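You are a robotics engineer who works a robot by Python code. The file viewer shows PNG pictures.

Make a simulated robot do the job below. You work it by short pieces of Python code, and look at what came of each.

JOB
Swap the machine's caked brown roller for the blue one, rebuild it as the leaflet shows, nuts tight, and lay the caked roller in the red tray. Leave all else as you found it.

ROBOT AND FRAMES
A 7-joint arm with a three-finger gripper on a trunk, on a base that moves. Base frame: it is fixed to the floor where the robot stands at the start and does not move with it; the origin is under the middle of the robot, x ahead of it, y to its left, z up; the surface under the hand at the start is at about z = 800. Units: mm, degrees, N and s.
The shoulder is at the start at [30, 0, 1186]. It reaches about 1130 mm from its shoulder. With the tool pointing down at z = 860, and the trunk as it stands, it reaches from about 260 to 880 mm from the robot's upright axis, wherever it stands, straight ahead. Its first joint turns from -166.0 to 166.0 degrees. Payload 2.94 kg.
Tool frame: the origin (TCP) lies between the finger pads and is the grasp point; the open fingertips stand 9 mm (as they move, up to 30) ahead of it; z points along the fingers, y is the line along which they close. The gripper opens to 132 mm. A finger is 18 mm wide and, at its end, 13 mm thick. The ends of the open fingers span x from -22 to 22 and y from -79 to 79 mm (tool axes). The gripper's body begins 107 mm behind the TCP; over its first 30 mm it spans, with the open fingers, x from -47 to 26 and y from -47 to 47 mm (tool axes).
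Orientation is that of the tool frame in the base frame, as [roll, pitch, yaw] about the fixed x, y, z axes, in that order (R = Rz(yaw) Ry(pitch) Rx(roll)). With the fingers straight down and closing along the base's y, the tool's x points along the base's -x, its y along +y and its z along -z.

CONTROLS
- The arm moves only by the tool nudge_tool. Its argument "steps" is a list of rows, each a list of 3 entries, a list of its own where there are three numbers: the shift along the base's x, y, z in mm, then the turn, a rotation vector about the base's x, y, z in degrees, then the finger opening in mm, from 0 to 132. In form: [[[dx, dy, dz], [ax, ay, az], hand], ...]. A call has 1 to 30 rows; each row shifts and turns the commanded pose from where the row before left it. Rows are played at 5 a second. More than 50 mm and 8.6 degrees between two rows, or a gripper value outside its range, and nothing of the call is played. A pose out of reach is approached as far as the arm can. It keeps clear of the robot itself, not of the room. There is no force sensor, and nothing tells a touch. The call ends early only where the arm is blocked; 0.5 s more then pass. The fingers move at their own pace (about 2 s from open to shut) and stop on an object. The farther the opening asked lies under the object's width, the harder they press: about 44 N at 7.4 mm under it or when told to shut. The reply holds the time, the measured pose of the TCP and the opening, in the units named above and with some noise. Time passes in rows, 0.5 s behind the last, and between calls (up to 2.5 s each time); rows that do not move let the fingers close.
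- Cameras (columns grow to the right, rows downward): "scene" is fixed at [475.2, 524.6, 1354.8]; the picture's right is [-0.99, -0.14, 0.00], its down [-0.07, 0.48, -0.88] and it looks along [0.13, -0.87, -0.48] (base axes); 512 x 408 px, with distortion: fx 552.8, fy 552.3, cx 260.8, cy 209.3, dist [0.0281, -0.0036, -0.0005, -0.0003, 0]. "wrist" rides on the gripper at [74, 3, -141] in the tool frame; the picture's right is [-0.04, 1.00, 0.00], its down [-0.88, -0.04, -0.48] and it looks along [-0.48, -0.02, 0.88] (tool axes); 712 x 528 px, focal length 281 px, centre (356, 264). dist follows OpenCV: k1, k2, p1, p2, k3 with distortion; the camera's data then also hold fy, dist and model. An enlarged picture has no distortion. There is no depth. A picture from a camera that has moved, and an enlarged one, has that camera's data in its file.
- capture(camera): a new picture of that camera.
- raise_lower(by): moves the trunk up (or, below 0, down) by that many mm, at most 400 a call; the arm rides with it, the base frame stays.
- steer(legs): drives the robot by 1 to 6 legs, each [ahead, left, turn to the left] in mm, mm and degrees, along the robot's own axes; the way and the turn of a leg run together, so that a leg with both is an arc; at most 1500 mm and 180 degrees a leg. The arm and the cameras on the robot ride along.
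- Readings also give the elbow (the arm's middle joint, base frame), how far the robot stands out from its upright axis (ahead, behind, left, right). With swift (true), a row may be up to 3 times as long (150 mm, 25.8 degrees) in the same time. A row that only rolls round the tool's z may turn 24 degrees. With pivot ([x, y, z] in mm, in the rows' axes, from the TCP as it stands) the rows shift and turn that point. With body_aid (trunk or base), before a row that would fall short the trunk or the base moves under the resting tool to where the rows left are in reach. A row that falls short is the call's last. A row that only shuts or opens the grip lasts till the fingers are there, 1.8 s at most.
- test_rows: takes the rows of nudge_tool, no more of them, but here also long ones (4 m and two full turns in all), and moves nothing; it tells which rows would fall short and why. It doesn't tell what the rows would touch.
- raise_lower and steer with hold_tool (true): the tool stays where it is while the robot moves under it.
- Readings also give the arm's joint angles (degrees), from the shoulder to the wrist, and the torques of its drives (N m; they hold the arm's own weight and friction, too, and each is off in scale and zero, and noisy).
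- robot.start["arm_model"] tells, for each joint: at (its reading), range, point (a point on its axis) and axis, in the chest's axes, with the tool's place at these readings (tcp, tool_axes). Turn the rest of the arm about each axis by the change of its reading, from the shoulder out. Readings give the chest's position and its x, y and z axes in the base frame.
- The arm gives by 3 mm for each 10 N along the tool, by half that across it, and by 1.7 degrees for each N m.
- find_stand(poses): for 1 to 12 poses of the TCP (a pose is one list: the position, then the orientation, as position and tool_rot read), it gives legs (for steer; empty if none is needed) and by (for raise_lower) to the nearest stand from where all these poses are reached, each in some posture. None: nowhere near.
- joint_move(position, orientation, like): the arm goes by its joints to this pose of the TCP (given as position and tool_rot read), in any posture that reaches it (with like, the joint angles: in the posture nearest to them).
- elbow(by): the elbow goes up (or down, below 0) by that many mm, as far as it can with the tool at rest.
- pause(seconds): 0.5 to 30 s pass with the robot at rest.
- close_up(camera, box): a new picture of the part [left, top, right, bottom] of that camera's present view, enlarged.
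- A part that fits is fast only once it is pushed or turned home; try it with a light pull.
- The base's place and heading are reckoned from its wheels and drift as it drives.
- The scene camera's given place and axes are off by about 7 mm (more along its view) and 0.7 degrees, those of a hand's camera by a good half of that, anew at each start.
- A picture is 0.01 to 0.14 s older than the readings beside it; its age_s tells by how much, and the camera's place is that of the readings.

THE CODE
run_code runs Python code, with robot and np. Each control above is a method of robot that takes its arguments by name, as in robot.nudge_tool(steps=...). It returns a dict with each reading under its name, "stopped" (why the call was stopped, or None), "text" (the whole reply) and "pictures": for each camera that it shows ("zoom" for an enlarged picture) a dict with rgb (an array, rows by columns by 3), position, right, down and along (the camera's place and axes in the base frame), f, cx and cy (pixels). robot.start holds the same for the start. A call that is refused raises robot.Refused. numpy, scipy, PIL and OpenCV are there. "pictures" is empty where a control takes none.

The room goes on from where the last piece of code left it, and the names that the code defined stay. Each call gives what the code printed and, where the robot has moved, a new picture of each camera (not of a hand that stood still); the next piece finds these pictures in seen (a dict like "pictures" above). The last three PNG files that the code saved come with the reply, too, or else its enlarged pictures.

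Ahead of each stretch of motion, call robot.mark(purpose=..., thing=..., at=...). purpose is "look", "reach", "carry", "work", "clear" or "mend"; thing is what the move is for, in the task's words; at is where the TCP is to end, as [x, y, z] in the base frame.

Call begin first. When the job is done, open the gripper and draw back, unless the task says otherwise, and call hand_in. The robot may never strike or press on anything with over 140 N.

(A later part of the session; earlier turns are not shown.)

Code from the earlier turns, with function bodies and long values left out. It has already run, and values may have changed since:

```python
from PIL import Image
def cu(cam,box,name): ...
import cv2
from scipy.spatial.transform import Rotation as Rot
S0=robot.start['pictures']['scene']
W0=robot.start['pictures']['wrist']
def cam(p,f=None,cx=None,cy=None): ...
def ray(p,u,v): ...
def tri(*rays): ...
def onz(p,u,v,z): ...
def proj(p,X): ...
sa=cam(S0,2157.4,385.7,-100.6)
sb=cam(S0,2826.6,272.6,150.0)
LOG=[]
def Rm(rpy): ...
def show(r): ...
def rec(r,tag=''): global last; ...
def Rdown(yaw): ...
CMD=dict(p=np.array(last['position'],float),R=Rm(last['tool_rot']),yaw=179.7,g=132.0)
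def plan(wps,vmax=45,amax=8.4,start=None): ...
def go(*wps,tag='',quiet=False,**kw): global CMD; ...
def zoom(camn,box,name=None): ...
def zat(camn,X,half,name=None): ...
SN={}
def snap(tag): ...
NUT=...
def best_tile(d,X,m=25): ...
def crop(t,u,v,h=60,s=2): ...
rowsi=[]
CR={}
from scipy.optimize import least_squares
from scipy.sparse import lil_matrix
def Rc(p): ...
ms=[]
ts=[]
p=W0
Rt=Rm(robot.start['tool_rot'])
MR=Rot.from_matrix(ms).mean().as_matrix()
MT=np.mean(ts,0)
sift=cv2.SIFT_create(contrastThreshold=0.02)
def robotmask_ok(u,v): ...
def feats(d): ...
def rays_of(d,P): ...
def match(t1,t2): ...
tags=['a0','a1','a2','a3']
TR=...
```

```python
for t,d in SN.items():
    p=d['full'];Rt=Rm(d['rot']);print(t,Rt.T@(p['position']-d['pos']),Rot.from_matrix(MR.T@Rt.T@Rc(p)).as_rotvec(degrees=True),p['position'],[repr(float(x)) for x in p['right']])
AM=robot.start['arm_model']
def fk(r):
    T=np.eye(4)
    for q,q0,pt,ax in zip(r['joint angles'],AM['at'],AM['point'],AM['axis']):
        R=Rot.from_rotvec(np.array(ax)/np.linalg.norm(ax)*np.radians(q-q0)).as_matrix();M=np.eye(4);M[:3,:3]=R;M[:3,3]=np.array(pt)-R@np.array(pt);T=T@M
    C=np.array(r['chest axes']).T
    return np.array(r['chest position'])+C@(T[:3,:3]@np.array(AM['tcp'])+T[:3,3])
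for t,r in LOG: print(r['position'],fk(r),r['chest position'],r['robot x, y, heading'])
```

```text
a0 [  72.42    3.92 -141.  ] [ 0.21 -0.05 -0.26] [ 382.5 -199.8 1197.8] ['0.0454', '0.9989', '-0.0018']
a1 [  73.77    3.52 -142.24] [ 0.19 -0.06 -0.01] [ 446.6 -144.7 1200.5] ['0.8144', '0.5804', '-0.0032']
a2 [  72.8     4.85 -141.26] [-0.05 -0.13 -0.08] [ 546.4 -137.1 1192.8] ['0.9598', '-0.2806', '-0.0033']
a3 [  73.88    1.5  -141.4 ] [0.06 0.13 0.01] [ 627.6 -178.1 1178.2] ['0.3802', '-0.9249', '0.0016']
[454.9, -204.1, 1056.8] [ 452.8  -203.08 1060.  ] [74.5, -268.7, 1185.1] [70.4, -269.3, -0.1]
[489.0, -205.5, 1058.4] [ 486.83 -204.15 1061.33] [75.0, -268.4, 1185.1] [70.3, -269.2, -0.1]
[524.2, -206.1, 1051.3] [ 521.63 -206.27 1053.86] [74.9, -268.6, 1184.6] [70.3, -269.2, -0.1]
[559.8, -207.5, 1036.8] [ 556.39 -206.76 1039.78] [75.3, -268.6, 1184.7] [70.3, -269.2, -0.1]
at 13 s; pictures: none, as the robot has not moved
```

```python
MT0=np.array([73.6,3.4,-141.2]); MR0=Rot.from_matrix([Rm(d['rot']).T@Rc(d['full']) for d in SN.values()]).mean().as_matrix()
def tool_of(p):
    Rt=Rc(p)@MR0.T; return np.array(p['position'])-Rt@MT0,Rt
def nxy(t,u,v): return np.array([(u-t['cx'])/t['f'],(v-t['cy'])/t['f']])
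def BA(tracks,tags,x0m=None,sp=0.6,sr=0.12,verbose=True,wt=None):
    nv=len(tags);npt=len(tracks);ti={t:i for i,t in enumerate(tags)}
    obs=[(i,ti[t],xy) for i,(X,o) in enumerate(tracks) for t,xy in o.items()]
    pi=np.array([o[0] for o in obs]);vi=np.array([o[1] for o in obs]);xy=np.array([o[2] for o in obs])
    T=[tool_of(SN[t]['full']) for t in tags];Tp=np.array([t[0] for t in T]);TRm=np.array([t[1] for t in T])
    def cams(x):
        m=x[:7];v=x[7:7+6*nv].reshape(nv,6)
        Rt=Rot.from_rotvec(v[:,3:],degrees=True).as_matrix()@TRm;pt=Tp+v[:,:3]
        return pt+Rt@(MT0+m[:3]),Rt@Rot.from_rotvec(m[3:6],degrees=True).as_matrix()@MR0,pt,Rt
    def res(x):
        C,R,_,_=cams(x);X=x[7+6*nv:].reshape(-1,3)
        Y=np.einsum('nji,nj->ni',R[vi],X[pi]-C[vi])
        e=(Y[:,:2]/Y[:,2:]*(1+x[6]/100)-xy)*842/0.8
        n2=(e**2).sum(1,keepdims=True);e=e*np.sqrt(np.log1p(n2/4)*4/(n2+1e-12)+1e-12)
        v=x[7:7+6*nv].reshape(nv,6)
        return np.r_[e.ravel(),x[:3]/[3,3,3],x[3:6]/0.4,x[6]/0.3,(v/[sp,sp,sp,sr,sr,sr]).ravel()]
    x=np.r_[np.zeros(7) if x0m is None else x0m,np.zeros(6*nv),np.array([t[0] for t in tracks]).ravel()]
    A=lil_matrix((2*len(obs)+7+6*nv,len(x)),dtype=int)
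    for k,(p_,v_,_) in enumerate(obs):
        A[2*k:2*k+2,:7]=1;A[2*k:2*k+2,7+6*v_:13+6*v_]=1;A[2*k:2*k+2,7+6*nv+3*p_:10+6*nv+3*p_]=1
    for k in range(7+6*nv):A[2*len(obs)+k,k]=1
    # own LM with sparse finite differences
    from scipy.optimize._numdiff import approx_derivative,group_columns
    from scipy.sparse.linalg import spsolve
    import scipy.sparse as ssp
    A=A.tocsr();G=group_columns(A);lam=1e-4;r=res(x);c=r@r
    for it in range(60):
        J=approx_derivative(res,x,method='2-point',abs_step=1e-5,sparsity=(A,G)).tocsr();H=(J.T@J).tocsc();g=J.T@r
        while True:
            dx=-spsolve(H+lam*ssp.diags(H.diagonal()+1e-9),g);r2=res(x+dx)
            if r2@r2<c or lam>1e4:break
            lam*=10
        if r2@r2>=c:break
        dc=c-r2@r2;x=x+dx;r=r2;c=r@r;lam=max(lam/10,1e-9)
        if dc<1e-3:break
    if verbose:
        print('it',it,'mount',x[:7],'med px',np.median(abs(r[:2*len(obs)]))*0.8);print(x[7:7+6*nv].reshape(nv,6))
    return x[:7],cams(x),x[7+6*nv:].reshape(-1,3)
man={('a0','A'):(108,149),('a0','C'):(105,155),('a0','D'):(104,160),('a1','A'):(170,165),('a1','B'):(181,167),('a2','D'):(215,117),('a3','C'):(192,15),('a3','D'):(174,31),('a3','B'):(116,-4)}
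NT={k:(NUT[k],{}) for k in 'ABCD'}
for (t,k),(u,v) in man.items():
    tl,o=CR[t,k];NT[k][1][t]=nxy(tl,o[0]+(u+0.5)/2,o[1]+(v+0.5)/2)
NT['C'][1]['a3']=nxy(p if 0 else zoom('wrist',[290,120,450,260]),493,78)
TR2=[t for t in TR if t[0][2]>780]
m,cs,X=BA([NT[k] for k in 'ABCD']+TR2,tags)
print(X[:4]);print(np.linalg.norm(X[0]-X[1]),np.linalg.norm(X[2]-X[3]),np.linalg.norm(X[0]-X[2]),np.linalg.norm(X[1]-X[3]))
```

```text
it 59 mount [ 9.95  3.5  -0.13  0.22 -0.34 -0.06 -0.  ] med px 0.08012638344839379
[[ 0.04 -0.5   0.11  0.15  0.08 -0.11]
 [ 0.4   0.01 -0.2  -0.15 -0.   -0.18]
 [-0.08  1.48 -0.27 -0.18 -0.01 -0.24]
 [-0.36 -1.    0.36  0.19 -0.07  0.52]]
[[ 3008932.83  1550602.84 -2595254.31]
 [     599.09      -42.19      957.73]
 [-5258930.35   406723.54  4966512.18]
 [     578.5      -208.86      950.2 ]]
4265546.721234848 7244641.680141392 11262607.770257594 168.10464788104863
at 13 s; pictures: 081_zoom.png
```

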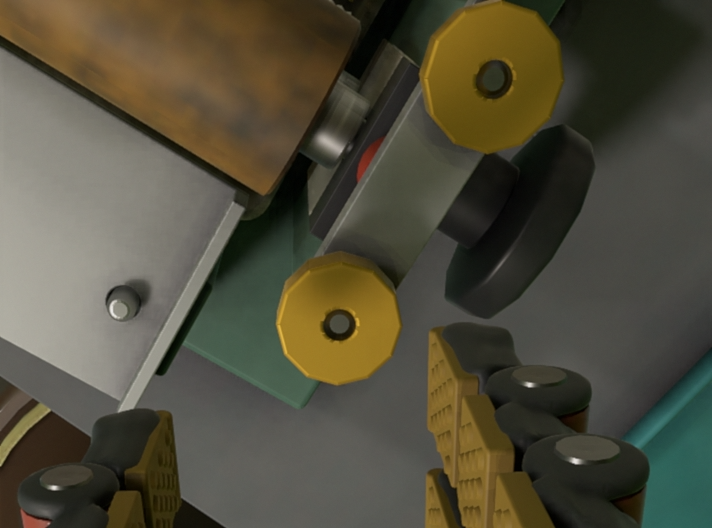

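```python
def retri(tracks,tags,cs):
    C,R=cs[0],cs[1];out=[]
    for X,o in tracks:
        rs=[]
        for t,xy in o.items():
            i=tags.index(t);d=R[i]@np.r_[xy,1];rs.append((C[i],d/np.linalg.norm(d)))
        X,e=tri(*rs);out.append((X,o,max(e)))
    return out
o=retri([NT[k] for k in 'ABCD']+TR2,tags,cs)
for x in o[:4]:print(x[0],x[2])
good=[(x[0],x[1]) for x in o[4:] if x[2]<0.3]
print(len(good))
m,cs,X=BA([(x[0],x[1]) for x in o[:4]]+good,tags,x0m=m)
print(X[:4]);print(np.linalg.norm(X[0]-X[1]),np.linalg.norm(X[2]-X[3]),np.linalg.norm(X[0]-X[2]),np.linalg.norm(X[1]-X[3]))
print(np.percentile(X[4:],[5,25,50,75,95],axis=0))
pz=zoom('wrist',[280,170,440,290],'z1.png')
```

```text
[663.29 -47.32 947.55] 0.05875745993949984
[599.34 -43.01 956.24] 1.3757461275627811
[ 633.19 -218.    952.6 ] 0.8828872934503188
[ 577.09 -209.38  952.38] 2.226435065546566
913
it 41 mount [ 3.89  0.77  0.01 -0.05 -0.19  0.02  0.01] med px 0.05733386633306804
[[-0.06 -0.47  0.9   0.08 -0.02 -0.03]
 [ 0.66  0.2  -0.1  -0.09  0.03 -0.02]
 [-0.42  0.86 -0.23 -0.02 -0.01 -0.06]
 [-0.17 -0.6  -0.57  0.04 -0.05  0.11]]
[[ 655.39  -56.08  959.8 ]
 [ 596.52  -51.02  963.73]
 [ 627.81 -217.99  962.76]
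 [ 573.69 -209.99  962.73]]
59.21493732151653 54.70692446527562 164.2706954226952 160.60872850561958
[[ 711.33 -348.94  815.69]
 [ 742.29 -320.92  839.13]
 [ 757.12 -259.43  865.31]
 [ 776.16 -178.15  898.11]
 [ 804.85  -68.29  919.57]]
at 13 s; pictures: z1.png
```

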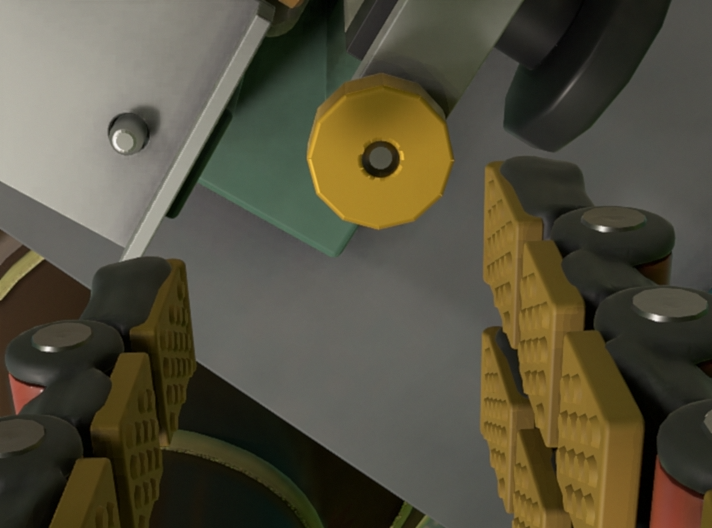

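```python
def resid(tr,X,tags,cs):
    for (X0,o),Xi in zip(tr,X):
        s=''
        for t,xy in o.items():
            i=tags.index(t);Y=cs[1][i].T@(Xi-cs[0][i]);s+=' %s %s'%(t,np.round((Y[:2]/Y[2]-xy)*842,1))
        print(Xi,s)
resid([NT[k] for k in 'ABCD'],X[:4],tags,cs)
def grid(im,step=50):
    im=im.copy()
    for x in range(0,im.shape[1],step):
        cv2.line(im,(x,0),(x,6),(255,0,255),1);cv2.putText(im,str(x),(x+1,16),0,0.3,(255,0,255),1)
    for y in range(0,im.shape[0],step):
        cv2.line(im,(0,y),(6,y),(255,0,255),1);cv2.putText(im,str(y),(7,y+3),0,0.3,(255,0,255),1)
    return im
def mosaic(d,box):
    # base-pixel box at 3x from the tiles
    M=np.zeros((1368,2136,3),np.uint8)
    for t in d['tiles']:
        x0=int(round(1068-t['cx']));y0=int(round(792-t['cy']));M[y0:y0+528,x0:x0+712]=t['rgb']
    d['M']=M
    return M[box[1]*3:box[3]*3,box[0]*3:box[2]*3]
Image.fromarray(grid(mosaic(SN['a0'],[300,190,520,390]))).save('z1.png')
Image.fromarray(grid(mosaic(SN['a1'],[340,30,660,260]))).save('z2.png')
Image.fromarray(grid(mosaic(SN['a2'],[290,0,520,240]))).save('z3.png')
```

```text
[655.39 -56.08 959.8 ]  a0 [-0.2  0.1] a1 [-0.1 -0.1]
[596.52 -51.02 963.73]  a1 [-10.    3.9] a3 [-0.1 -0. ]
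[ 627.81 -217.99  962.76]  a0 [ 0.4 -0.1] a3 [0.2 0.1]
[ 573.69 -209.99  962.73]  a0 [-0.2  0.2] a2 [-0.5  0.8] a3 [-0.7 -0.9]
at 13 s; pictures: z1.png, z2.png, z3.png
```

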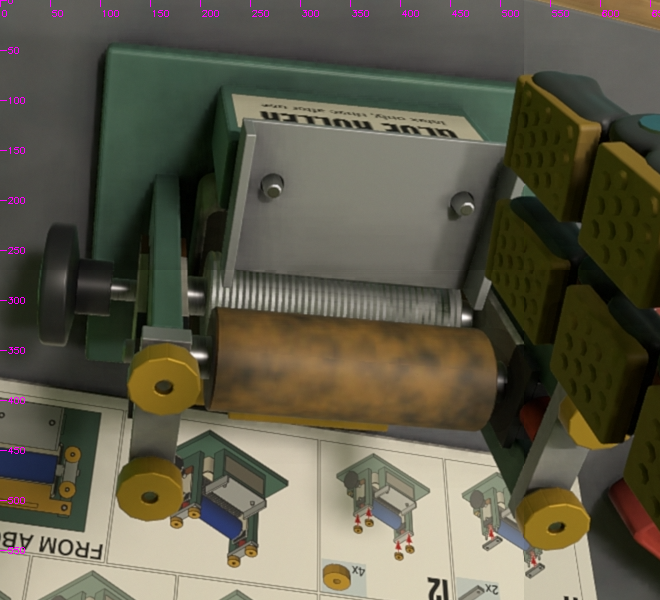

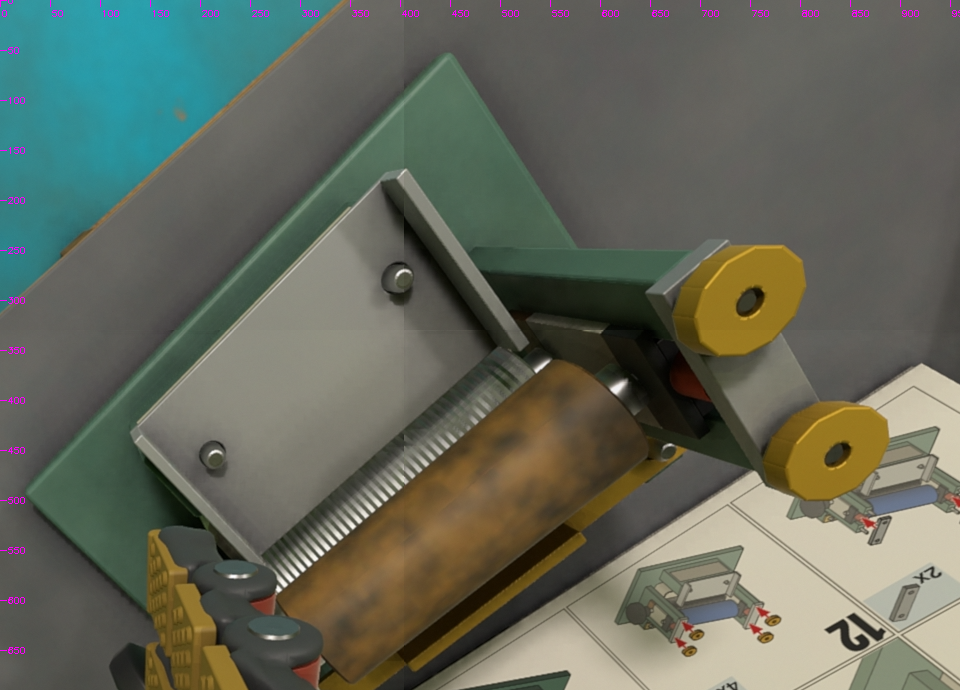

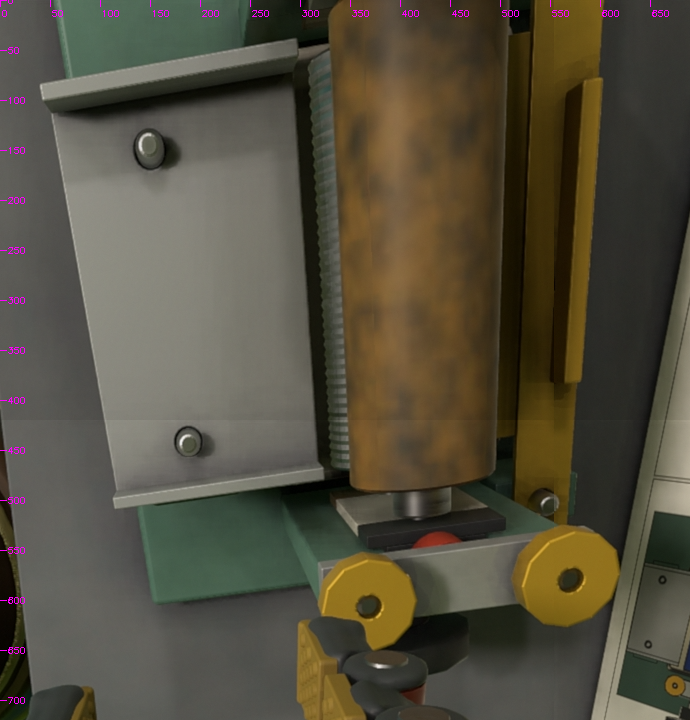

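```python
Image.fromarray(grid(mosaic(SN['a3'],[120,0,450,240]))).save('z1.png')
```

```text
at 13 s; pictures: z1.png
```

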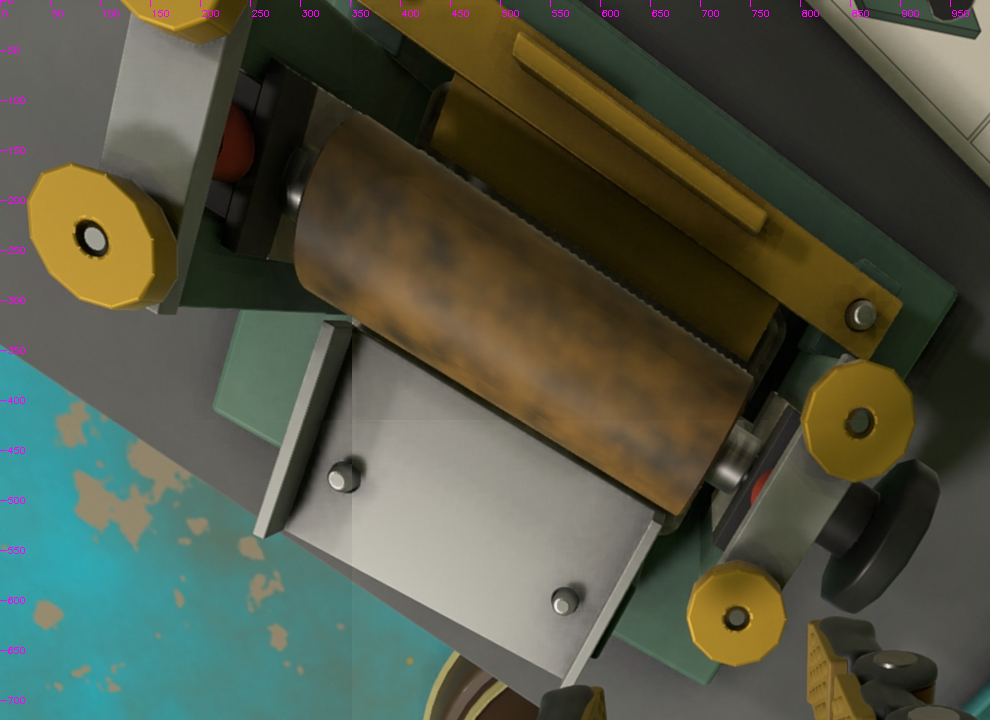

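```python
org={'a0':(300,190),'a1':(340,30),'a2':(290,0),'a3':(120,0)}
def mxy(t,u,v): return np.array([(org[t][0]*3+u+0.5-1068)/842.3,(org[t][1]*3+v+0.5-792)/842.3])
MP={'A':{'a0':(556,526),'a1':(837,454)},'B':{'a1':(749.5,301),'a3':(92,238)},'C':{'a0':(149.5,497),'a2':(570.5,579.5),'a3':(860,422)},'D':{'a0':(164,387),'a2':(369,606),'a3':(736.5,617.5)},
'p1':{'a0':(274.5,191),'a1':(216,458.5),'a2':(188,444),'a3':(562.5,605)},'p2':{'a0':(467,209),'a1':(403,278.5),'a2':(149,144),'a3':(337,480)},
'p3':{'a2':(548,503),'a3':(865,314.5)}}
MT_=[]
for k,o in MP.items(): MT_.append((np.zeros(3),{t:mxy(t,*uv) for t,uv in o.items()}))
o=retri(MT_+TR,tags,cs)
good=[(x[0],x[1]) for x in o[7:] if x[2]<(0.4 if x[0][2]>780 else 2.5)]
good=[g for g in good if g[0][2]>780][::2]+[g for g in good if g[0][2]<=780]
man7=[(x[0],x[1]) for x in o[:7]]
m,cs,X=BA(man7+good,tags,x0m=m)
resid(man7,X[:7],tags,cs)
print(np.linalg.norm(X[0]-X[1]),np.linalg.norm(X[2]-X[3]),np.linalg.norm(X[0]-X[2]),np.linalg.norm(X[1]-X[3]))
print(X[7:][X[7:,2]<780][:,2])
# fingers in tool frame
def tray_(t,u,v,m):
    d=Rot.from_rotvec(m[3:6],degrees=True).as_matrix()@MR0@np.r_[nxy(t,u,v),1];return MT0+m[:3],d
def ony(t,u,v,y,m):
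    o,d=tray_(t,u,v,m);return o+d*(y-o[1])/d[1]
for nm,uv,y in(('single near',(184,260),-22),('single far',(194,366),-22),('dbl1 near',(486,166),22),('dbl1 far',(485,275),22),('dbl2 near',(482,330),22),('dbl2 far',(481,420),22)):
    print(nm,ony(pz,*uv,y,m))
```

```text
it 22 mount [ 2.4   0.56 -0.07 -0.03 -0.17  0.06 -0.01] med px 0.06927901436933558
[[-0.3  -0.42  0.37  0.06 -0.13  0.01]
 [ 1.01  0.07  0.45 -0.02  0.19 -0.01]
 [-0.6   0.83 -0.43 -0.03 -0.08 -0.02]
 [-0.11 -0.48 -0.38 -0.01 -0.02  0.01]]
[654.34 -57.79 961.53]  a0 [-1.1  1.1] a1 [ 0.  -0.6]
[596.85 -51.85 965.86]  a1 [-3.8  1.5] a3 [-0.5 -0.2]
[ 626.49 -218.29  965.3 ]  a0 [-0.4  0.5] a2 [-0.5 -0.3] a3 [ 0.1 -0.2]
[ 572.94 -210.12  965.3 ]  a0 [-0.4  0.4] a2 [-0.5 -0.3] a3 [ 0.2 -0.1]
[ 534.47 -163.77  891.98]  a0 [-0.8  0.5] a1 [-0.7 -0. ] a2 [ 0.3 -1. ] a3 [-0.3  0.2]
[546.34 -84.3  891.96]  a0 [0.1 0.3] a1 [-0.7  0.6] a2 [-0.6 -0.2] a3 [-0.2 -0.6]
[ 653.53 -222.72  872.2 ]  a2 [-0.3  1.6] a3 [-0.7 -0.8]
57.95317774156796 54.16619837562986 162.93599107138152 160.06137107397439
[258.56 670.5  763.75 764.19 758.94 765.53 762.76 759.63 761.84 761.84 760.37 746.86 760.49 220.18 685.86 685.31  95.76 165.51 772.91 772.91 -33.66
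 -24.69 -24.69 -27.65]
single near [  8.69 -22.    32.21]
single far [ -8.16 -22.    30.44]
dbl1 near [24.06 22.   23.11]
dbl1 far [ 8.32 22.   22.45]
dbl2 near [-1.66 22.   25.45]
dbl2 far [-16.78  22.    25.2 ]
at 13 s; pictures: none, as the robot has not moved
```

```python
def mproj(t,Xs):
    i=tags.index(t);Y=(np.atleast_2d(Xs)-cs[0][i])@cs[1][i];return Y[:,:2]/Y[:,2:]*842.3+[1068-0.5,792-0.5]
def circ(c,r,n=24,ph=0): 
    a=np.arange(n)*2*np.pi/n+ph;return np.array(c)+np.c_[r*np.cos(a),r*np.sin(a),0*a]
Xn={'A':X[1]+X[2]-X[3],'B':X[1],'C':X[2],'D':X[3]}
cells=[]
for t,k in(('a0','A'),('a1','A'),('a1','B'),('a3','B'),('a3','C'),('a3','D')):
    c=mproj(t,Xn[k])[0];u0,v0=int(c[0])-85,int(c[1])-85
    im=cv2.resize(SN[t]['M'][v0:v0+170,u0:u0+170],None,fx=2,fy=2,interpolation=cv2.INTER_CUBIC)
    for r_ in(3.3,13):
        for q in (mproj(t,circ(Xn[k],r_))-[u0,v0]+0.5)*2-0.5: cv2.circle(im,(int(round(q[0])),int(round(q[1]))),1,(255,0,255),-1)
    cells.append(im)
Image.fromarray(np.vstack([np.hstack(cells[:3]),np.hstack(cells[3:])])).save('z1.png')
for t in tags: print(t,[ (np.round(x['position'],1).tolist()) for x in SN[t]['tiles']][:3],SN[t]['full']['age_s'])
# leaflet planarity
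L=X[7:][X[7:,2]>805];L=L[L[:,0]>690];c=L.mean(0);n=np.linalg.svd(L-c)[2][2];dd=(L-c)@n;print(n,c,np.percentile(dd,[2,10,50,90,98]))
```

```text
a0 [[382.5, -199.8, 1197.8], [382.5, -199.8, 1197.8], [382.5, -199.8, 1197.8]] 0.027
a1 [[446.6, -144.7, 1200.5], [446.6, -144.7, 1200.5], [446.6, -144.7, 1200.5]] 0.014
a2 [[546.4, -137.1, 1192.8], [546.4, -137.1, 1192.8], [546.4, -137.1, 1192.8]] 0.024
a3 [[627.6, -178.1, 1178.2], [627.6, -178.1, 1178.2], [627.6, -178.1, 1178.2]] 0.033
[ 0.84 -0.21 -0.5 ] [ 756.39 -240.41  870.06] [-3.62 -1.97 -0.13  2.34  4.12]
at 13 s; pictures: z1.png
```

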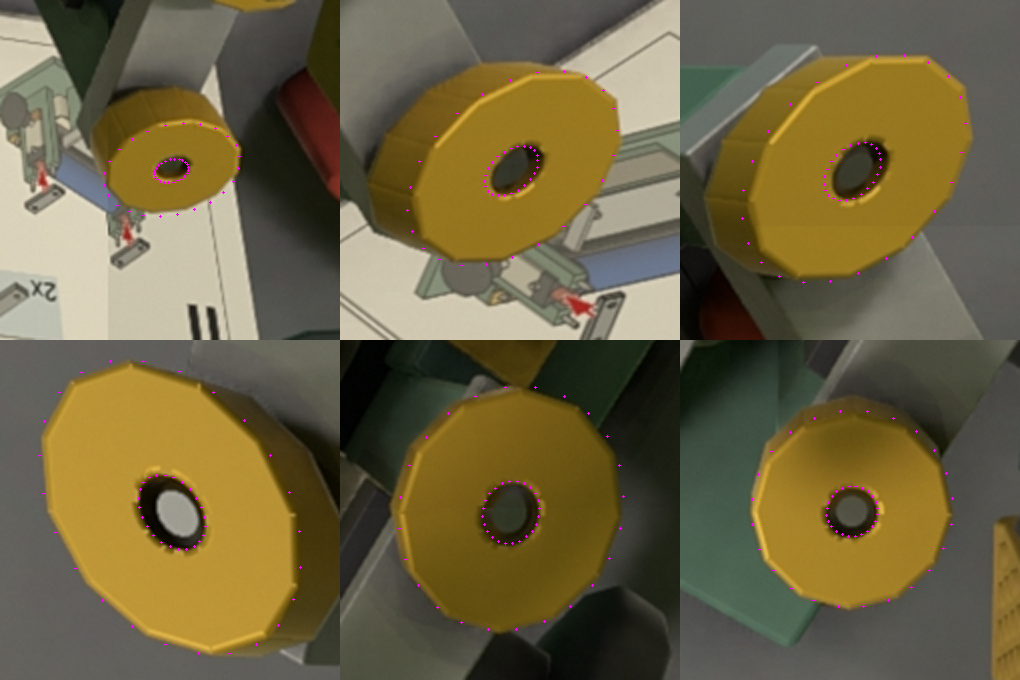

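```python
def merge(TR):
    par={}
    def f(a):
        while par.setdefault(a,a)!=a: a=par[a]
        return a
    key=lambda t,xy:(t,round(float(xy[0]),6),round(float(xy[1]),6))
    for X,o in TR:
        ks=[key(t,xy) for t,xy in o.items()]
        for k in ks[1:]: par[f(k)]=f(ks[0])
    G={}
    for k in list(par): G.setdefault(f(k),[]).append(k)
    out=[]
    for g in G.values():
        o={}
        for k in g:o.setdefault(k[0],np.array(k[1:]))
        if len(o)>=2: out.append((np.zeros(3),o))
    return out
TM=merge(TR)
o=retri(MT_+TM,tags,cs)
multi=[(x[0],x[1]) for x in o[7:] if len(x[1])>=3 and x[2]<2 and x[0][2]>790]
two=[(x[0],x[1]) for x in o[7:] if len(x[1])==2 and x[2]<0.3 and x[0][2]>790][::3]
man7=[(x[0],x[1]) for x in o[:7]];print(len(multi),len(two))
m,cs,X=BA(man7+multi+two,tags,x0m=m)
resid(man7,X[:7],tags,cs)
print(np.linalg.norm(X[0]-X[1]),np.linalg.norm(X[2]-X[3]),np.linalg.norm(X[0]-X[2]),np.linalg.norm(X[1]-X[3]))
L=X[7:7+len(multi)];L=L[L[:,0]>690];c=L.mean(0);n=np.linalg.svd(L-c)[2][2];dd=(L-c)@n;print(n,c,np.percentile(dd,[2,10,50,90,98]))
```

```text
121 147
it 17 mount [ 3.46  0.11  0.07 -0.09 -0.24 -0.   -0.12] med px 0.07841567421434129
[[-0.13 -0.14  0.77  0.02 -0.   -0.01]
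 [ 0.54 -0.12 -0.68 -0.03 -0.02  0.04]
 [-0.46  0.7  -0.16  0.01 -0.02 -0.04]
 [ 0.05 -0.43  0.07  0.01  0.02  0.01]]
[652.67 -57.38 962.19]  a0 [0.1 0.7] a1 [ 0.9 -0.6]
[597.19 -49.93 963.89]  a1 [ 0.6 -0.4] a3 [-0.9 -0.7]
[ 627.33 -218.05  963.95]  a0 [-0.   0.6] a2 [ 0.2 -0.5] a3 [ 0.4 -0.4]
[ 573.34 -209.85  964.08]  a0 [0.  0.4] a2 [-0.1 -0.5] a3 [ 0.3 -0.2]
[ 534.44 -163.25  890.25]  a0 [-0.5  0.1] a1 [-0.1 -0.2] a2 [ 0.2 -1.2] a3 [-0.3  0.1]
[546.32 -83.25 890.18]  a0 [ 0.4 -0.1] a1 [ 1.  -0.3] a2 [-0.7 -0.6] a3 [-0.1 -0.6]
[ 654.55 -222.54  870.08]  a2 [0.1 1.2] a3 [-0.5 -1.3]
56.00343062957015 54.61412549523381 162.66421214170728 161.6960728496718
[ 0.84 -0.21 -0.5 ] [ 750.84 -262.32  864.41] [-2.01 -0.92 -0.06  0.73  2.67]
at 13 s; pictures: none, as the robot has not moved
```

```python
MOUNT=np.array([3.0,0.2,0,-0.09,-0.24,0,0])
sc=0.992; C0=np.mean(cs[0],0)
PW={k:np.array([x[0],x[1],C0[2]+(x[2]-C0[2])*sc]) for k,x in zip(MP,X[:7])}
PW['A']=PW['B']+PW['C']-PW['D']
sp={'A':(sa,170,46),'B':(sa,323,72),'C':(sb,186,68),'D':(sb,357,92),'p1':(sb,463,391),'p2':(sa,480,202),'p3':(sb,111,310)}
def scam(p,x=None):
    x=SX if x is None else x
    R=Rot.from_rotvec(x[3:6],degrees=True).as_matrix();d=cam(p);d['position']=np.array(p['position'])+x[:3]
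    for k in('right','down','along'): d[k]=R@np.array(p[k])
    return d
def f_(x): return np.r_[np.concatenate([(proj(scam(c,x),PW[k])-[u,v])/2.0 for k,(c,u,v) in sp.items()]),x[:3]/7,x[3:]/0.7]
s_=least_squares(f_,np.zeros(6));SX=s_.x;print(SX,s_.fun*2)
def wcam(p):
    pt,Rt=tool_of(p);R=Rt@Rot.from_rotvec(MOUNT[3:6],degrees=True).as_matrix()@MR0;d=cam(p)
    d.update(position=pt+Rt@(MT0+MOUNT[:3]),right=R[:,0],down=R[:,1],along=R[:,2]);return d
def onvert(p,u,v,xy):
    o,d=ray(p,u,v);t=((np.array(xy[:2])-o[:2])@d[:2])/(d[:2]@d[:2]);Xx=o+t*d;return Xx,np.linalg.norm(Xx[:2]-np.array(xy[:2]))
sg=SN['a3']['sg'];pt,Rt=tool_of(SN['a3']['full'])
print(pt)
print('dbl1 tip',onvert(scam(sg),243,281,pt+Rt@[13,22.5,0]))
print('single tip outer',onvert(scam(sg),346,354,pt+Rt@[0,-33,0]))
# nut D near side top/bottom, bar
ex=(PW['C']-PW['D']);ex[2]=0;ex/=np.linalg.norm(ex);ey=np.cross([0,0,1],ex);print(ex,np.degrees(np.arctan2(ex[1],ex[0])),np.degrees(np.arctan2(*(PW['B']-PW['D'])[1::-1]))-90)
vd=np.array(S0['position'])-PW['D'];vd[2]=0;vd/=np.linalg.norm(vd)
zz=zat('scene',PW['D']+[25,0,-15],42,'z1.png')
print(PW)
```

```text
[12.56 16.18  7.97  0.07 -0.01  0.19] [-1.29  0.1  -1.6  -0.08  0.17 -0.15  0.76 -0.24  1.91 -0.96 -0.12  0.9  -0.56  0.63  3.59  4.62  2.28  0.21 -0.02  0.55]
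[ 559.33 -206.12 1037.06]
dbl1 tip (array([ 581.98, -220.92, 1005.62]), np.float64(1.4182830017119956))
single tip outer (array([ 546.82, -176.05, 1005.94]), np.float64(1.3311428188661292))
[ 0.99 -0.15  0.  ] -8.630733682004395 -8.48439154715463
{'A': array([651.19, -58.12, 965.59]), 'B': array([597.19, -49.93, 965.72]), 'C': array([ 627.33, -218.05,  965.78]), 'D': array([ 573.34, -209.85,  965.9 ]), 'p1': array([ 534.44, -163.25,  892.66]), 'p2': array([546.32, -83.25, 892.6 ]), 'p3': array([ 654.55, -222.54,  872.66])}
at 13 s; pictures: z1.png
```

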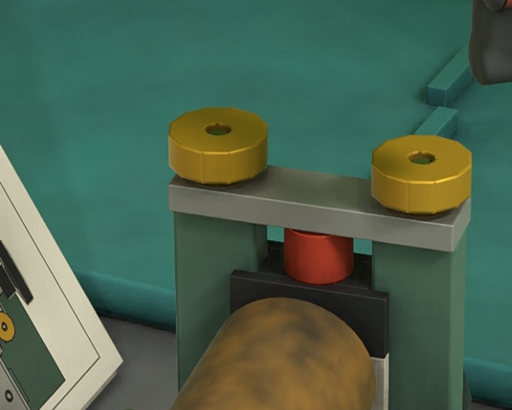

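```python
for t,c in(('a1',[490,-205,1056]),('a2',[525,-206,1050]),('a3',[560,-207,1035])): print(tool_of(SN[t]['full'])[0]-c, SN[t]['pos']-c)
print(onvert(scam(zz),421,213,PW['D']+vd*12.6),onvert(scam(zz),421,183,PW['D']+vd*12.6))
CMD['p']=CMD['p']+[-0.5,0,1.9]
robot.mark(purpose='reach',thing='nut',at=[573.4,-209.9,989])
go(dict(p=[573.4,-209.9,1008],g=38,n=2),dict(p=[573.4,-209.9,989],n=2))
d=snap('a4');print(tool_of(d['full'])[0])
pz=zoom('wrist',[296,180,416,290],'z1.png')
zz=zat('scene',PW['D']+[10,0,0],42,'z2.png')
print(proj(wcam(pz),PW['D']))
```

```text
[-1.21 -0.17  3.33] [-1.  -0.5  2.4]
[ 0.05 -1.51  1.54] [-0.8 -0.1  1.3]
[-0.67  0.88  2.06] [-0.2 -0.5  1.8]
(array([ 572.09, -197.32,  956.5 ]), np.float64(0.42247282710470035)) (array([ 572.21, -197.3 ,  965.05]), np.float64(0.5423683446908022))
t 13.8 pos [572.6, -211.0, 989.4] rot [179.9, -0.1, 24.8] w 38.2 stop None
   q [-7.4, 5.1, 31.4, 106.1, -0.1, 36.9, 162.5] tq [-0.97, -20.51, -17.37, -9.11, -0.41, -0.09, 0.03]
   err [-0.8 -1.1  0.4] rows 4
[ 574.25 -209.59  989.56]
[350.03 322.52]
at 14 s; pictures: scene, wrist, z1.png, z2.png
```

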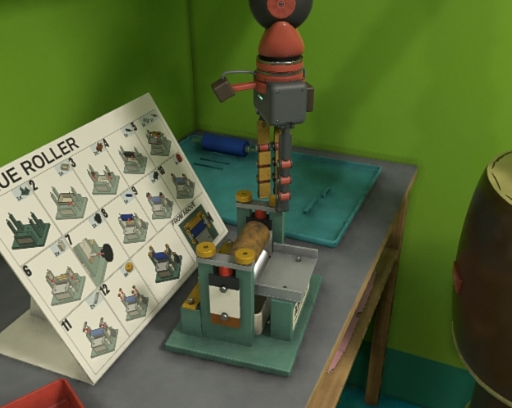

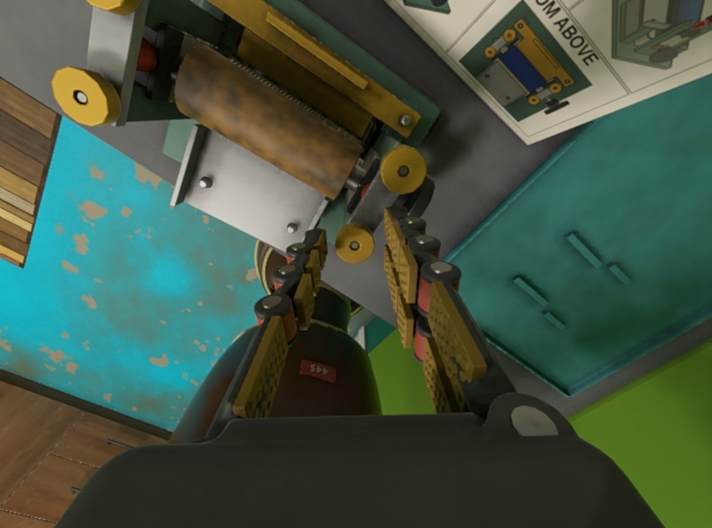

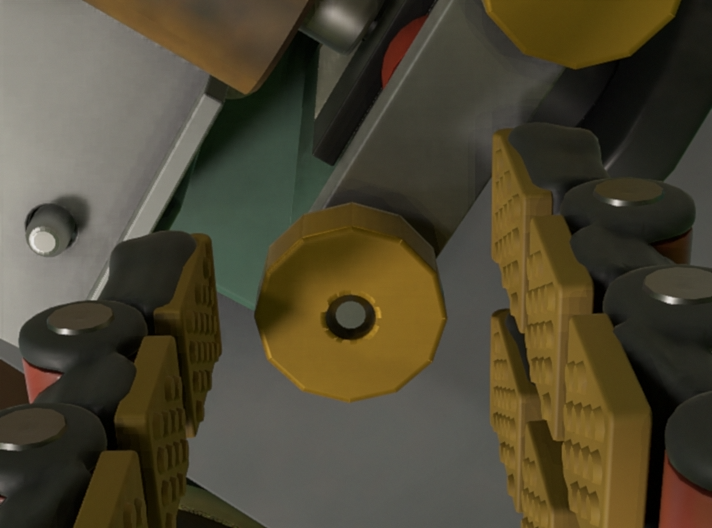

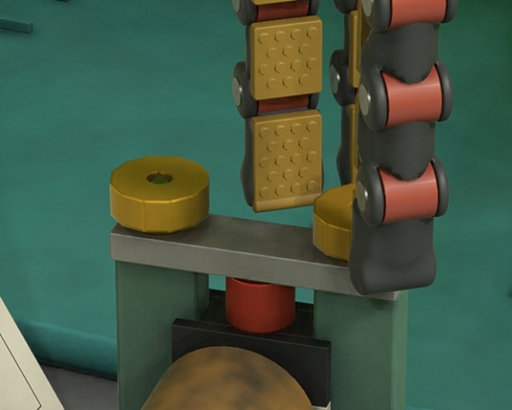

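```python
robot.mark(purpose='work',thing='nut',at=[573.4,-209.9,989])
go(dict(g=15))
pz0=zoom('wrist',[296,180,416,290],'z1.png')
go(dict(yaw=CMD['yaw']+120,a=20))
d=snap('a5');print(tool_of(d['full'])[0])
pz=zoom('wrist',[296,180,416,290],'z2.png')
zz=zat('scene',PW['D']+[10,0,0],42,'z3.png')
```

```text
t 15.2 pos [572.9, -209.3, 988.9] rot [180.0, -0.1, 24.9] w 23.9 stop None
   q [-7.4, 5.2, 31.5, 106.1, 0.0, 36.9, 162.3] tq [1.43, -21.16, -18.45, -10.1, -0.72, -0.06, 0.03]
   err [-0.5  0.6 -0.1] rows 1
t 16.8 pos [572.0, -211.2, 989.2] rot [180.0, -0.1, 144.8] w 23.9 stop None
   q [-7.2, 5.1, 31.8, 105.7, 0.3, 37.2, 42.0] tq [-0.26, -19.91, -18.77, -11.65, -0.29, -0.51, -0.01]
   err [-1.4 -1.3  0.2] rows 6
[ 571.99 -209.61  989.38]
at 17 s; pictures: scene, wrist, z1.png, z2.png, z3.png
```

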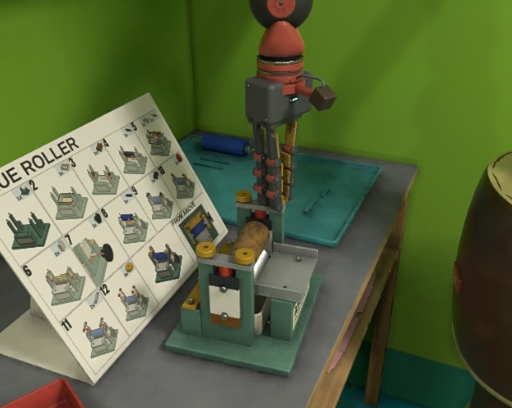

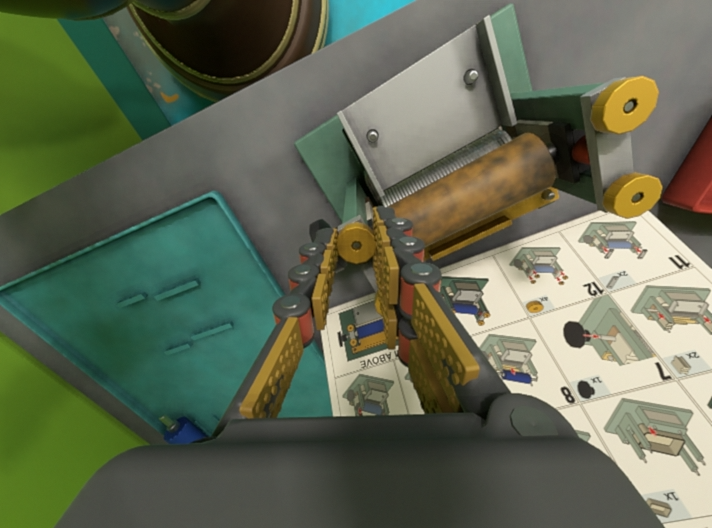

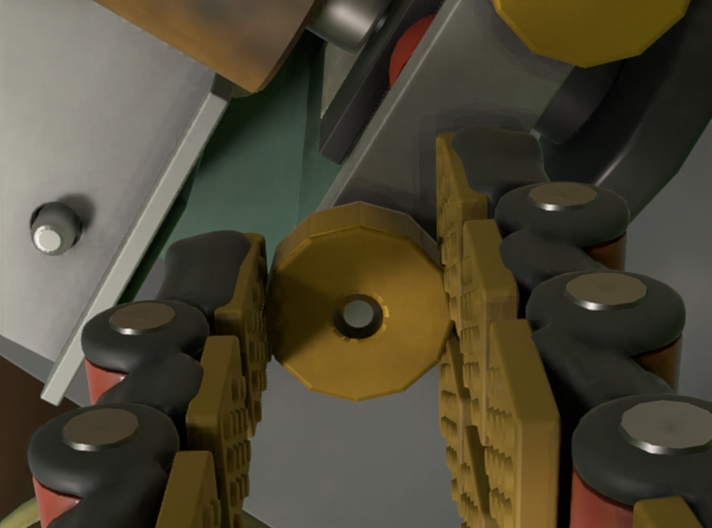

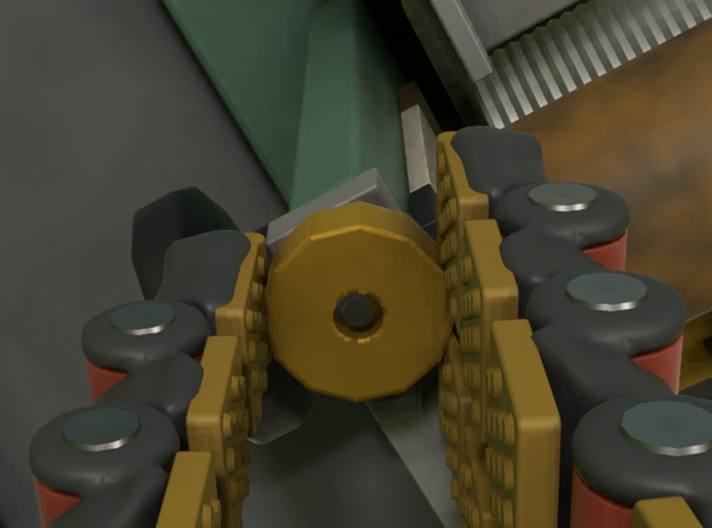

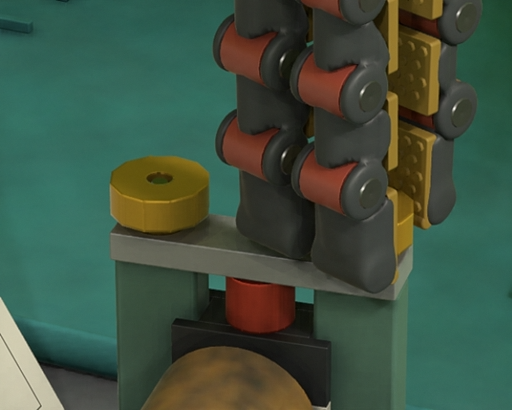

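```python
try:
    go(dict(p=CMD['p']+[0,0,1.8],yaw=353,a=23.5))
except robot.Refused as e:
    print('refused',e)
    go(dict(yaw=353,a=23.5),dict(p=CMD['p']+[0,0,1.8]))
d=snap('a6');print(tool_of(d['full'])[0])
pz=zoom('wrist',[296,180,416,290],'z2.png')
zz=zat('scene',PW['D']+[10,0,0],42,'z3.png')
```

```text
t 19.1 pos [573.6, -210.4, 990.7] rot [179.8, -0.1, -6.7] w 23.9 stop None
   q [-7.5, 4.8, 32.1, 105.5, -0.3, 37.4, -165.7] tq [-0.29, -23.15, -19.97, -11.38, -0.62, -0.1, 0.09]
   err [ 0.2 -0.5 -0.1] rows 9
[ 573.84 -209.4   989.47]
at 19 s; pictures: scene, wrist, z2.png, z3.png
```

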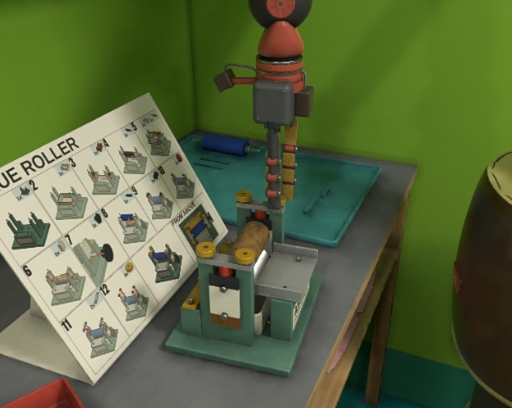

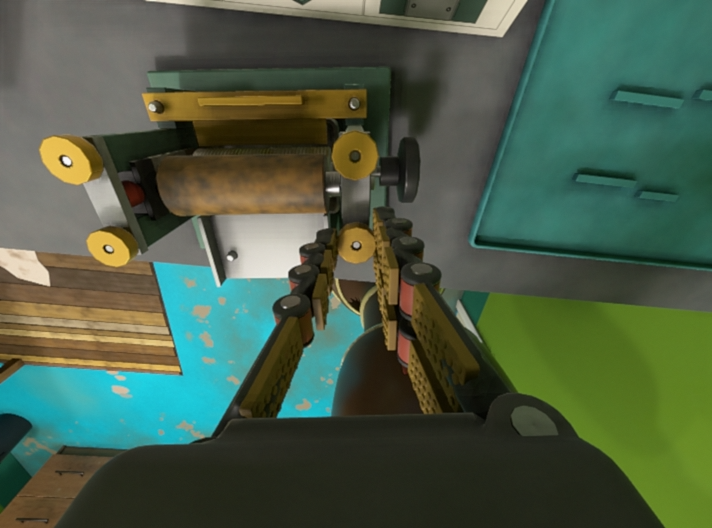

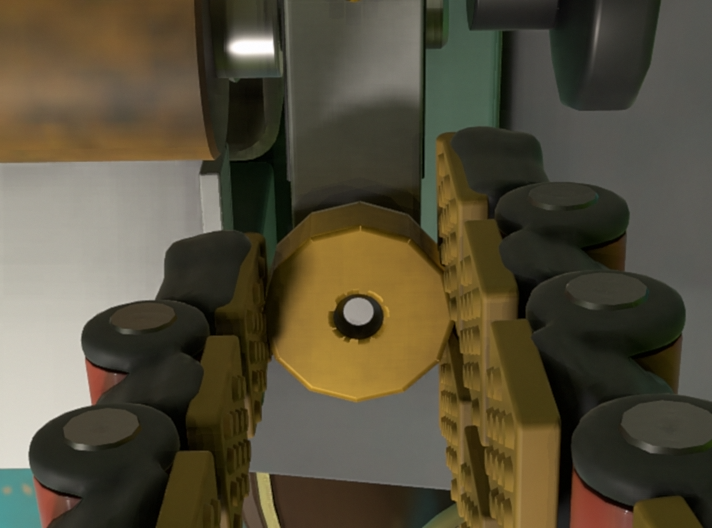

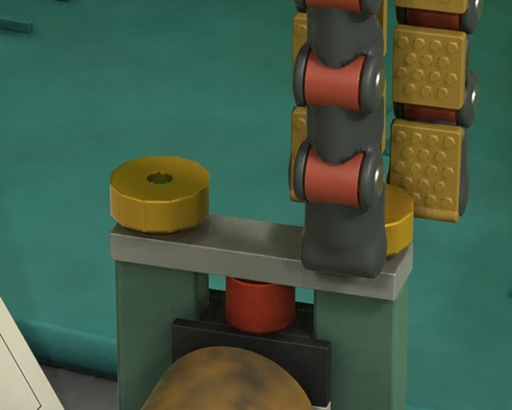

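```python
def studz(name=None):
    return zoom('wrist',[326,220,386,264.5],name)
s1=studz()
xy=CMD['p'][:2]
go(dict(g=33),dict(p=[*xy,990],yaw=23,a=23.6),dict(g=15),dict(p=[*xy,993.5],yaw=353,a=23.6))
d=snap('a7');print(tool_of(d['full'])[0])
pz=zoom('wrist',[296,180,416,290],'z2.png')
zz=zat('scene',PW['D']+[10,0,0],42,'z3.png')
```

```text
t 26.9 pos [572.5, -209.7, 990.8] rot [-180.0, 0.2, -6.9] w 23.9 stop None
   q [-7.3, 4.1, 33.2, 104.6, 0.0, 38.0, -166.0] tq [0.46, -23.54, -20.4, -10.98, -0.27, -0.1, 0.18]
   err [-0.9  0.2 -2.7] rows 30
[ 573.44 -210.09  990.09]
at 27 s; pictures: scene, wrist, z2.png, z3.png
```

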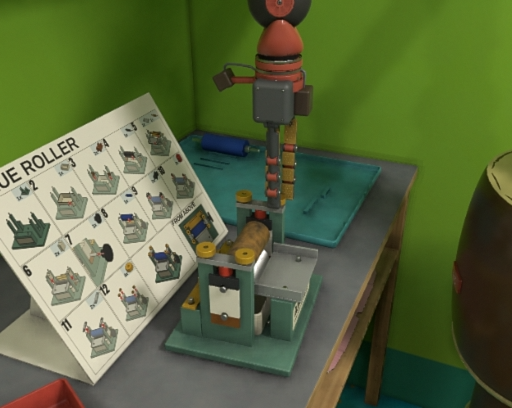

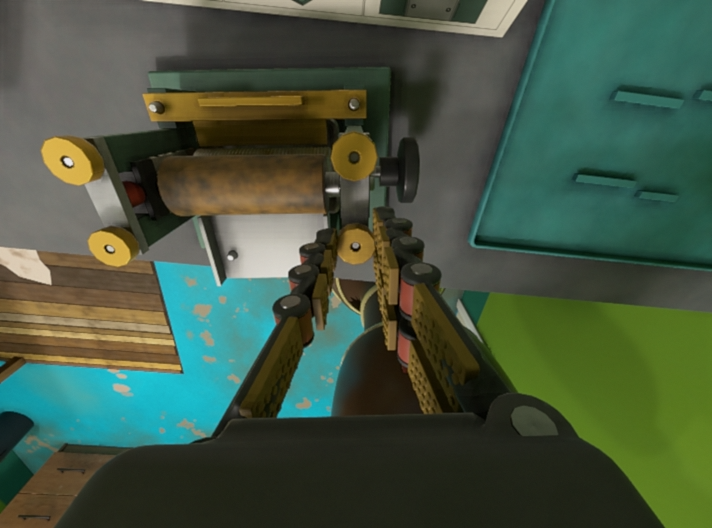

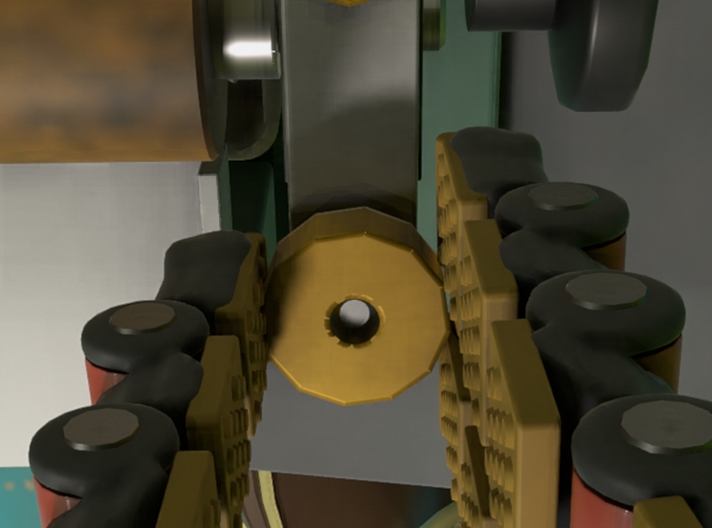

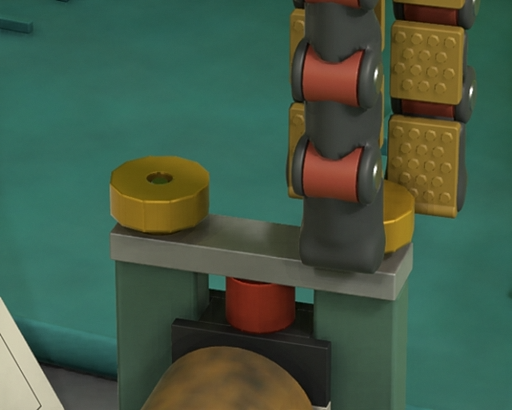

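```python
def tmatch(a,b,box,sr=45):
    x0,y0,x1,y1=box;A=cv2.cvtColor(a,cv2.COLOR_RGB2GRAY).astype(np.float32);B=cv2.cvtColor(b,cv2.COLOR_RGB2GRAY).astype(np.float32)
    X0,Y0=max(x0-sr,0),max(y0-sr,0)
    r=cv2.matchTemplate(B[Y0:y1+sr,X0:x1+sr],A[y0:y1,x0:x1],cv2.TM_CCOEFF_NORMED);_,mx,_,(u,v)=cv2.minMaxLoc(r)
    du=dv=0
    if 0<u<r.shape[1]-1: du=0.5*(r[v,u-1]-r[v,u+1])/(r[v,u-1]-2*r[v,u]+r[v,u+1])
    if 0<v<r.shape[0]-1: dv=0.5*(r[v-1,u]-r[v+1,u])/(r[v-1,u]-2*r[v,u]+r[v+1,u])
    return np.array([X0+u+du-x0,Y0+v+dv-y0]),mx
zprev=zz;pprev=pz
go(dict(g=33),dict(p=[*xy,991.2],yaw=23,a=23.6),dict(g=15),dict(p=[*xy,994.8],yaw=353,a=23.6))
d=snap('a8');print(tool_of(d['full'])[0])
pz=zoom('wrist',[296,180,416,290],'z2.png')
zz=zat('scene',PW['D']+[10,0,0],42,'z3.png')
print(tmatch(zprev['rgb'],zz['rgb'],(305,60,460,200)))
```

```text
t 35.2 pos [573.6, -210.8, 990.5] rot [-180.0, 0.2, -6.9] w 24.3 stop None
   q [-7.3, 3.9, 34.3, 104.2, 0.0, 37.5, -166.0] tq [1.8, -25.12, -23.15, -12.98, -1.06, -0.03, -0.01]
   err [ 0.2 -0.9 -4.3] rows 30
[ 574.03 -208.4   990.09]
(array([1.87, 2.69], dtype=float32), 0.9838750958442688)
at 35 s; pictures: scene, wrist, z2.png, z3.png
```

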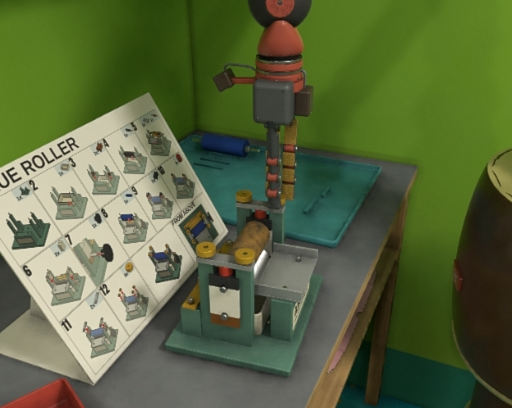

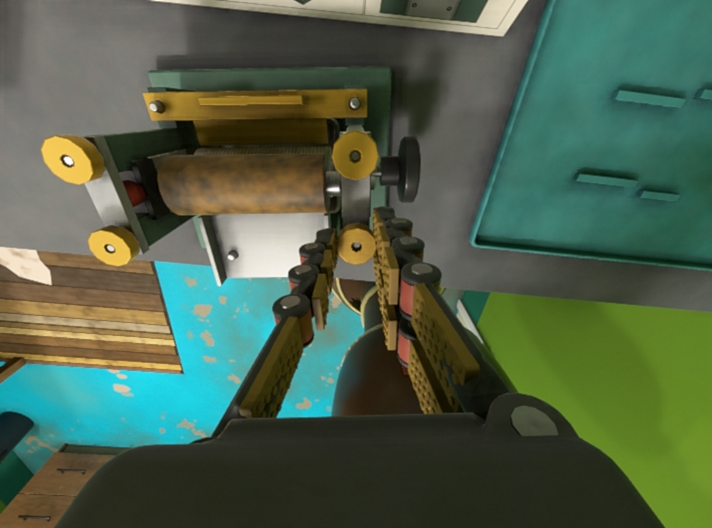

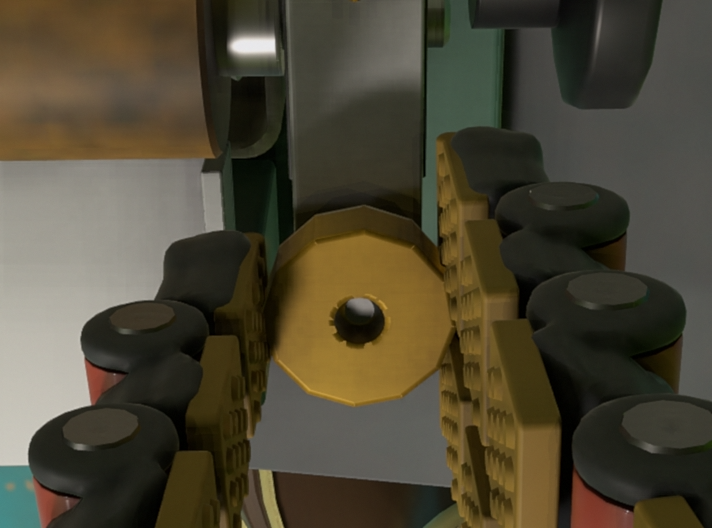

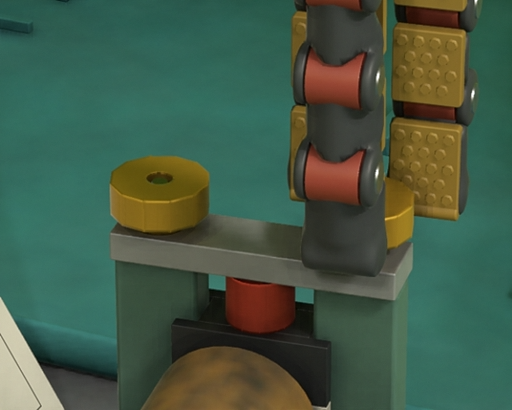

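```python
for t,r in LOG[-6:]: print(r['position'],fk(r),r['chest position'])
zprev=zz
r=go(dict(g=33),dict(p=[*xy,992.3],yaw=23,a=23.6));print(fk(r),r['chest position'])
z_=zat('scene',PW['D']+[10,0,0],42,'z1.png');p_=zoom('wrist',[296,180,416,290]);print(tool_of(p_)[0])
r=go(dict(g=15),dict(p=[*xy,995.3],yaw=353,a=23.6));print(fk(r),r['chest position'])
pz=zoom('wrist',[296,180,416,290],'z2.png');print(tool_of(pz)[0])
zz=zat('scene',PW['D']+[10,0,0],42,'z3.png')
print(tmatch(zprev['rgb'],zz['rgb'],(305,60,460,200)))
```

```text
[572.6, -211.0, 989.4] [ 570.14 -210.54  993.12] [75.6, -269.7, 1185.5]
[572.9, -209.3, 988.9] [ 568.3  -208.25  992.03] [74.8, -267.5, 1185.9]
[572.0, -211.2, 989.2] [ 567.22 -211.5   992.85] [72.8, -270.1, 1186.0]
[573.6, -210.4, 990.7] [ 569.89 -209.66  992.98] [75.8, -269.0, 1185.4]
[572.5, -209.7, 990.8] [ 570.91 -210.5   994.33] [76.3, -269.2, 1185.4]
[573.6, -210.8, 990.5] [ 568.67 -208.97  993.42] [75.1, -267.4, 1189.7]
t 39.1 pos [574.2, -209.5, 991.4] rot [180.0, 0.2, 22.7] w 33.2 stop None
   q [-7.3, 4.0, 34.5, 103.8, 0.0, 37.7, 164.4] tq [-0.9, -20.63, -18.06, -9.89, -0.38, -0.01, -0.08]
   err [ 0.8  0.4 -0.9] rows 15
[ 570.52 -210.05  993.64] [75.6, -268.7, 1190.0]
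[ 574.46 -210.31  991.04]
t 43.4 pos [572.3, -209.6, 991.5] rot [179.7, -0.1, -6.9] w 23.7 stop None
   q [-7.5, 3.6, 34.6, 103.9, -0.3, 37.6, -165.5] tq [0.74, -22.52, -20.14, -11.5, -0.43, -0.17, 0.03]
   err [-1.1  0.3 -3.8] rows 15
[ 570.7  -208.89  995.48] [75.8, -268.4, 1189.9]
[ 574.46 -209.52  992.67]
(array([-2.1 , -6.99], dtype=float32), 0.9837963581085205)
at 43 s; pictures: scene, wrist, z1.png, z2.png, z3.png
```

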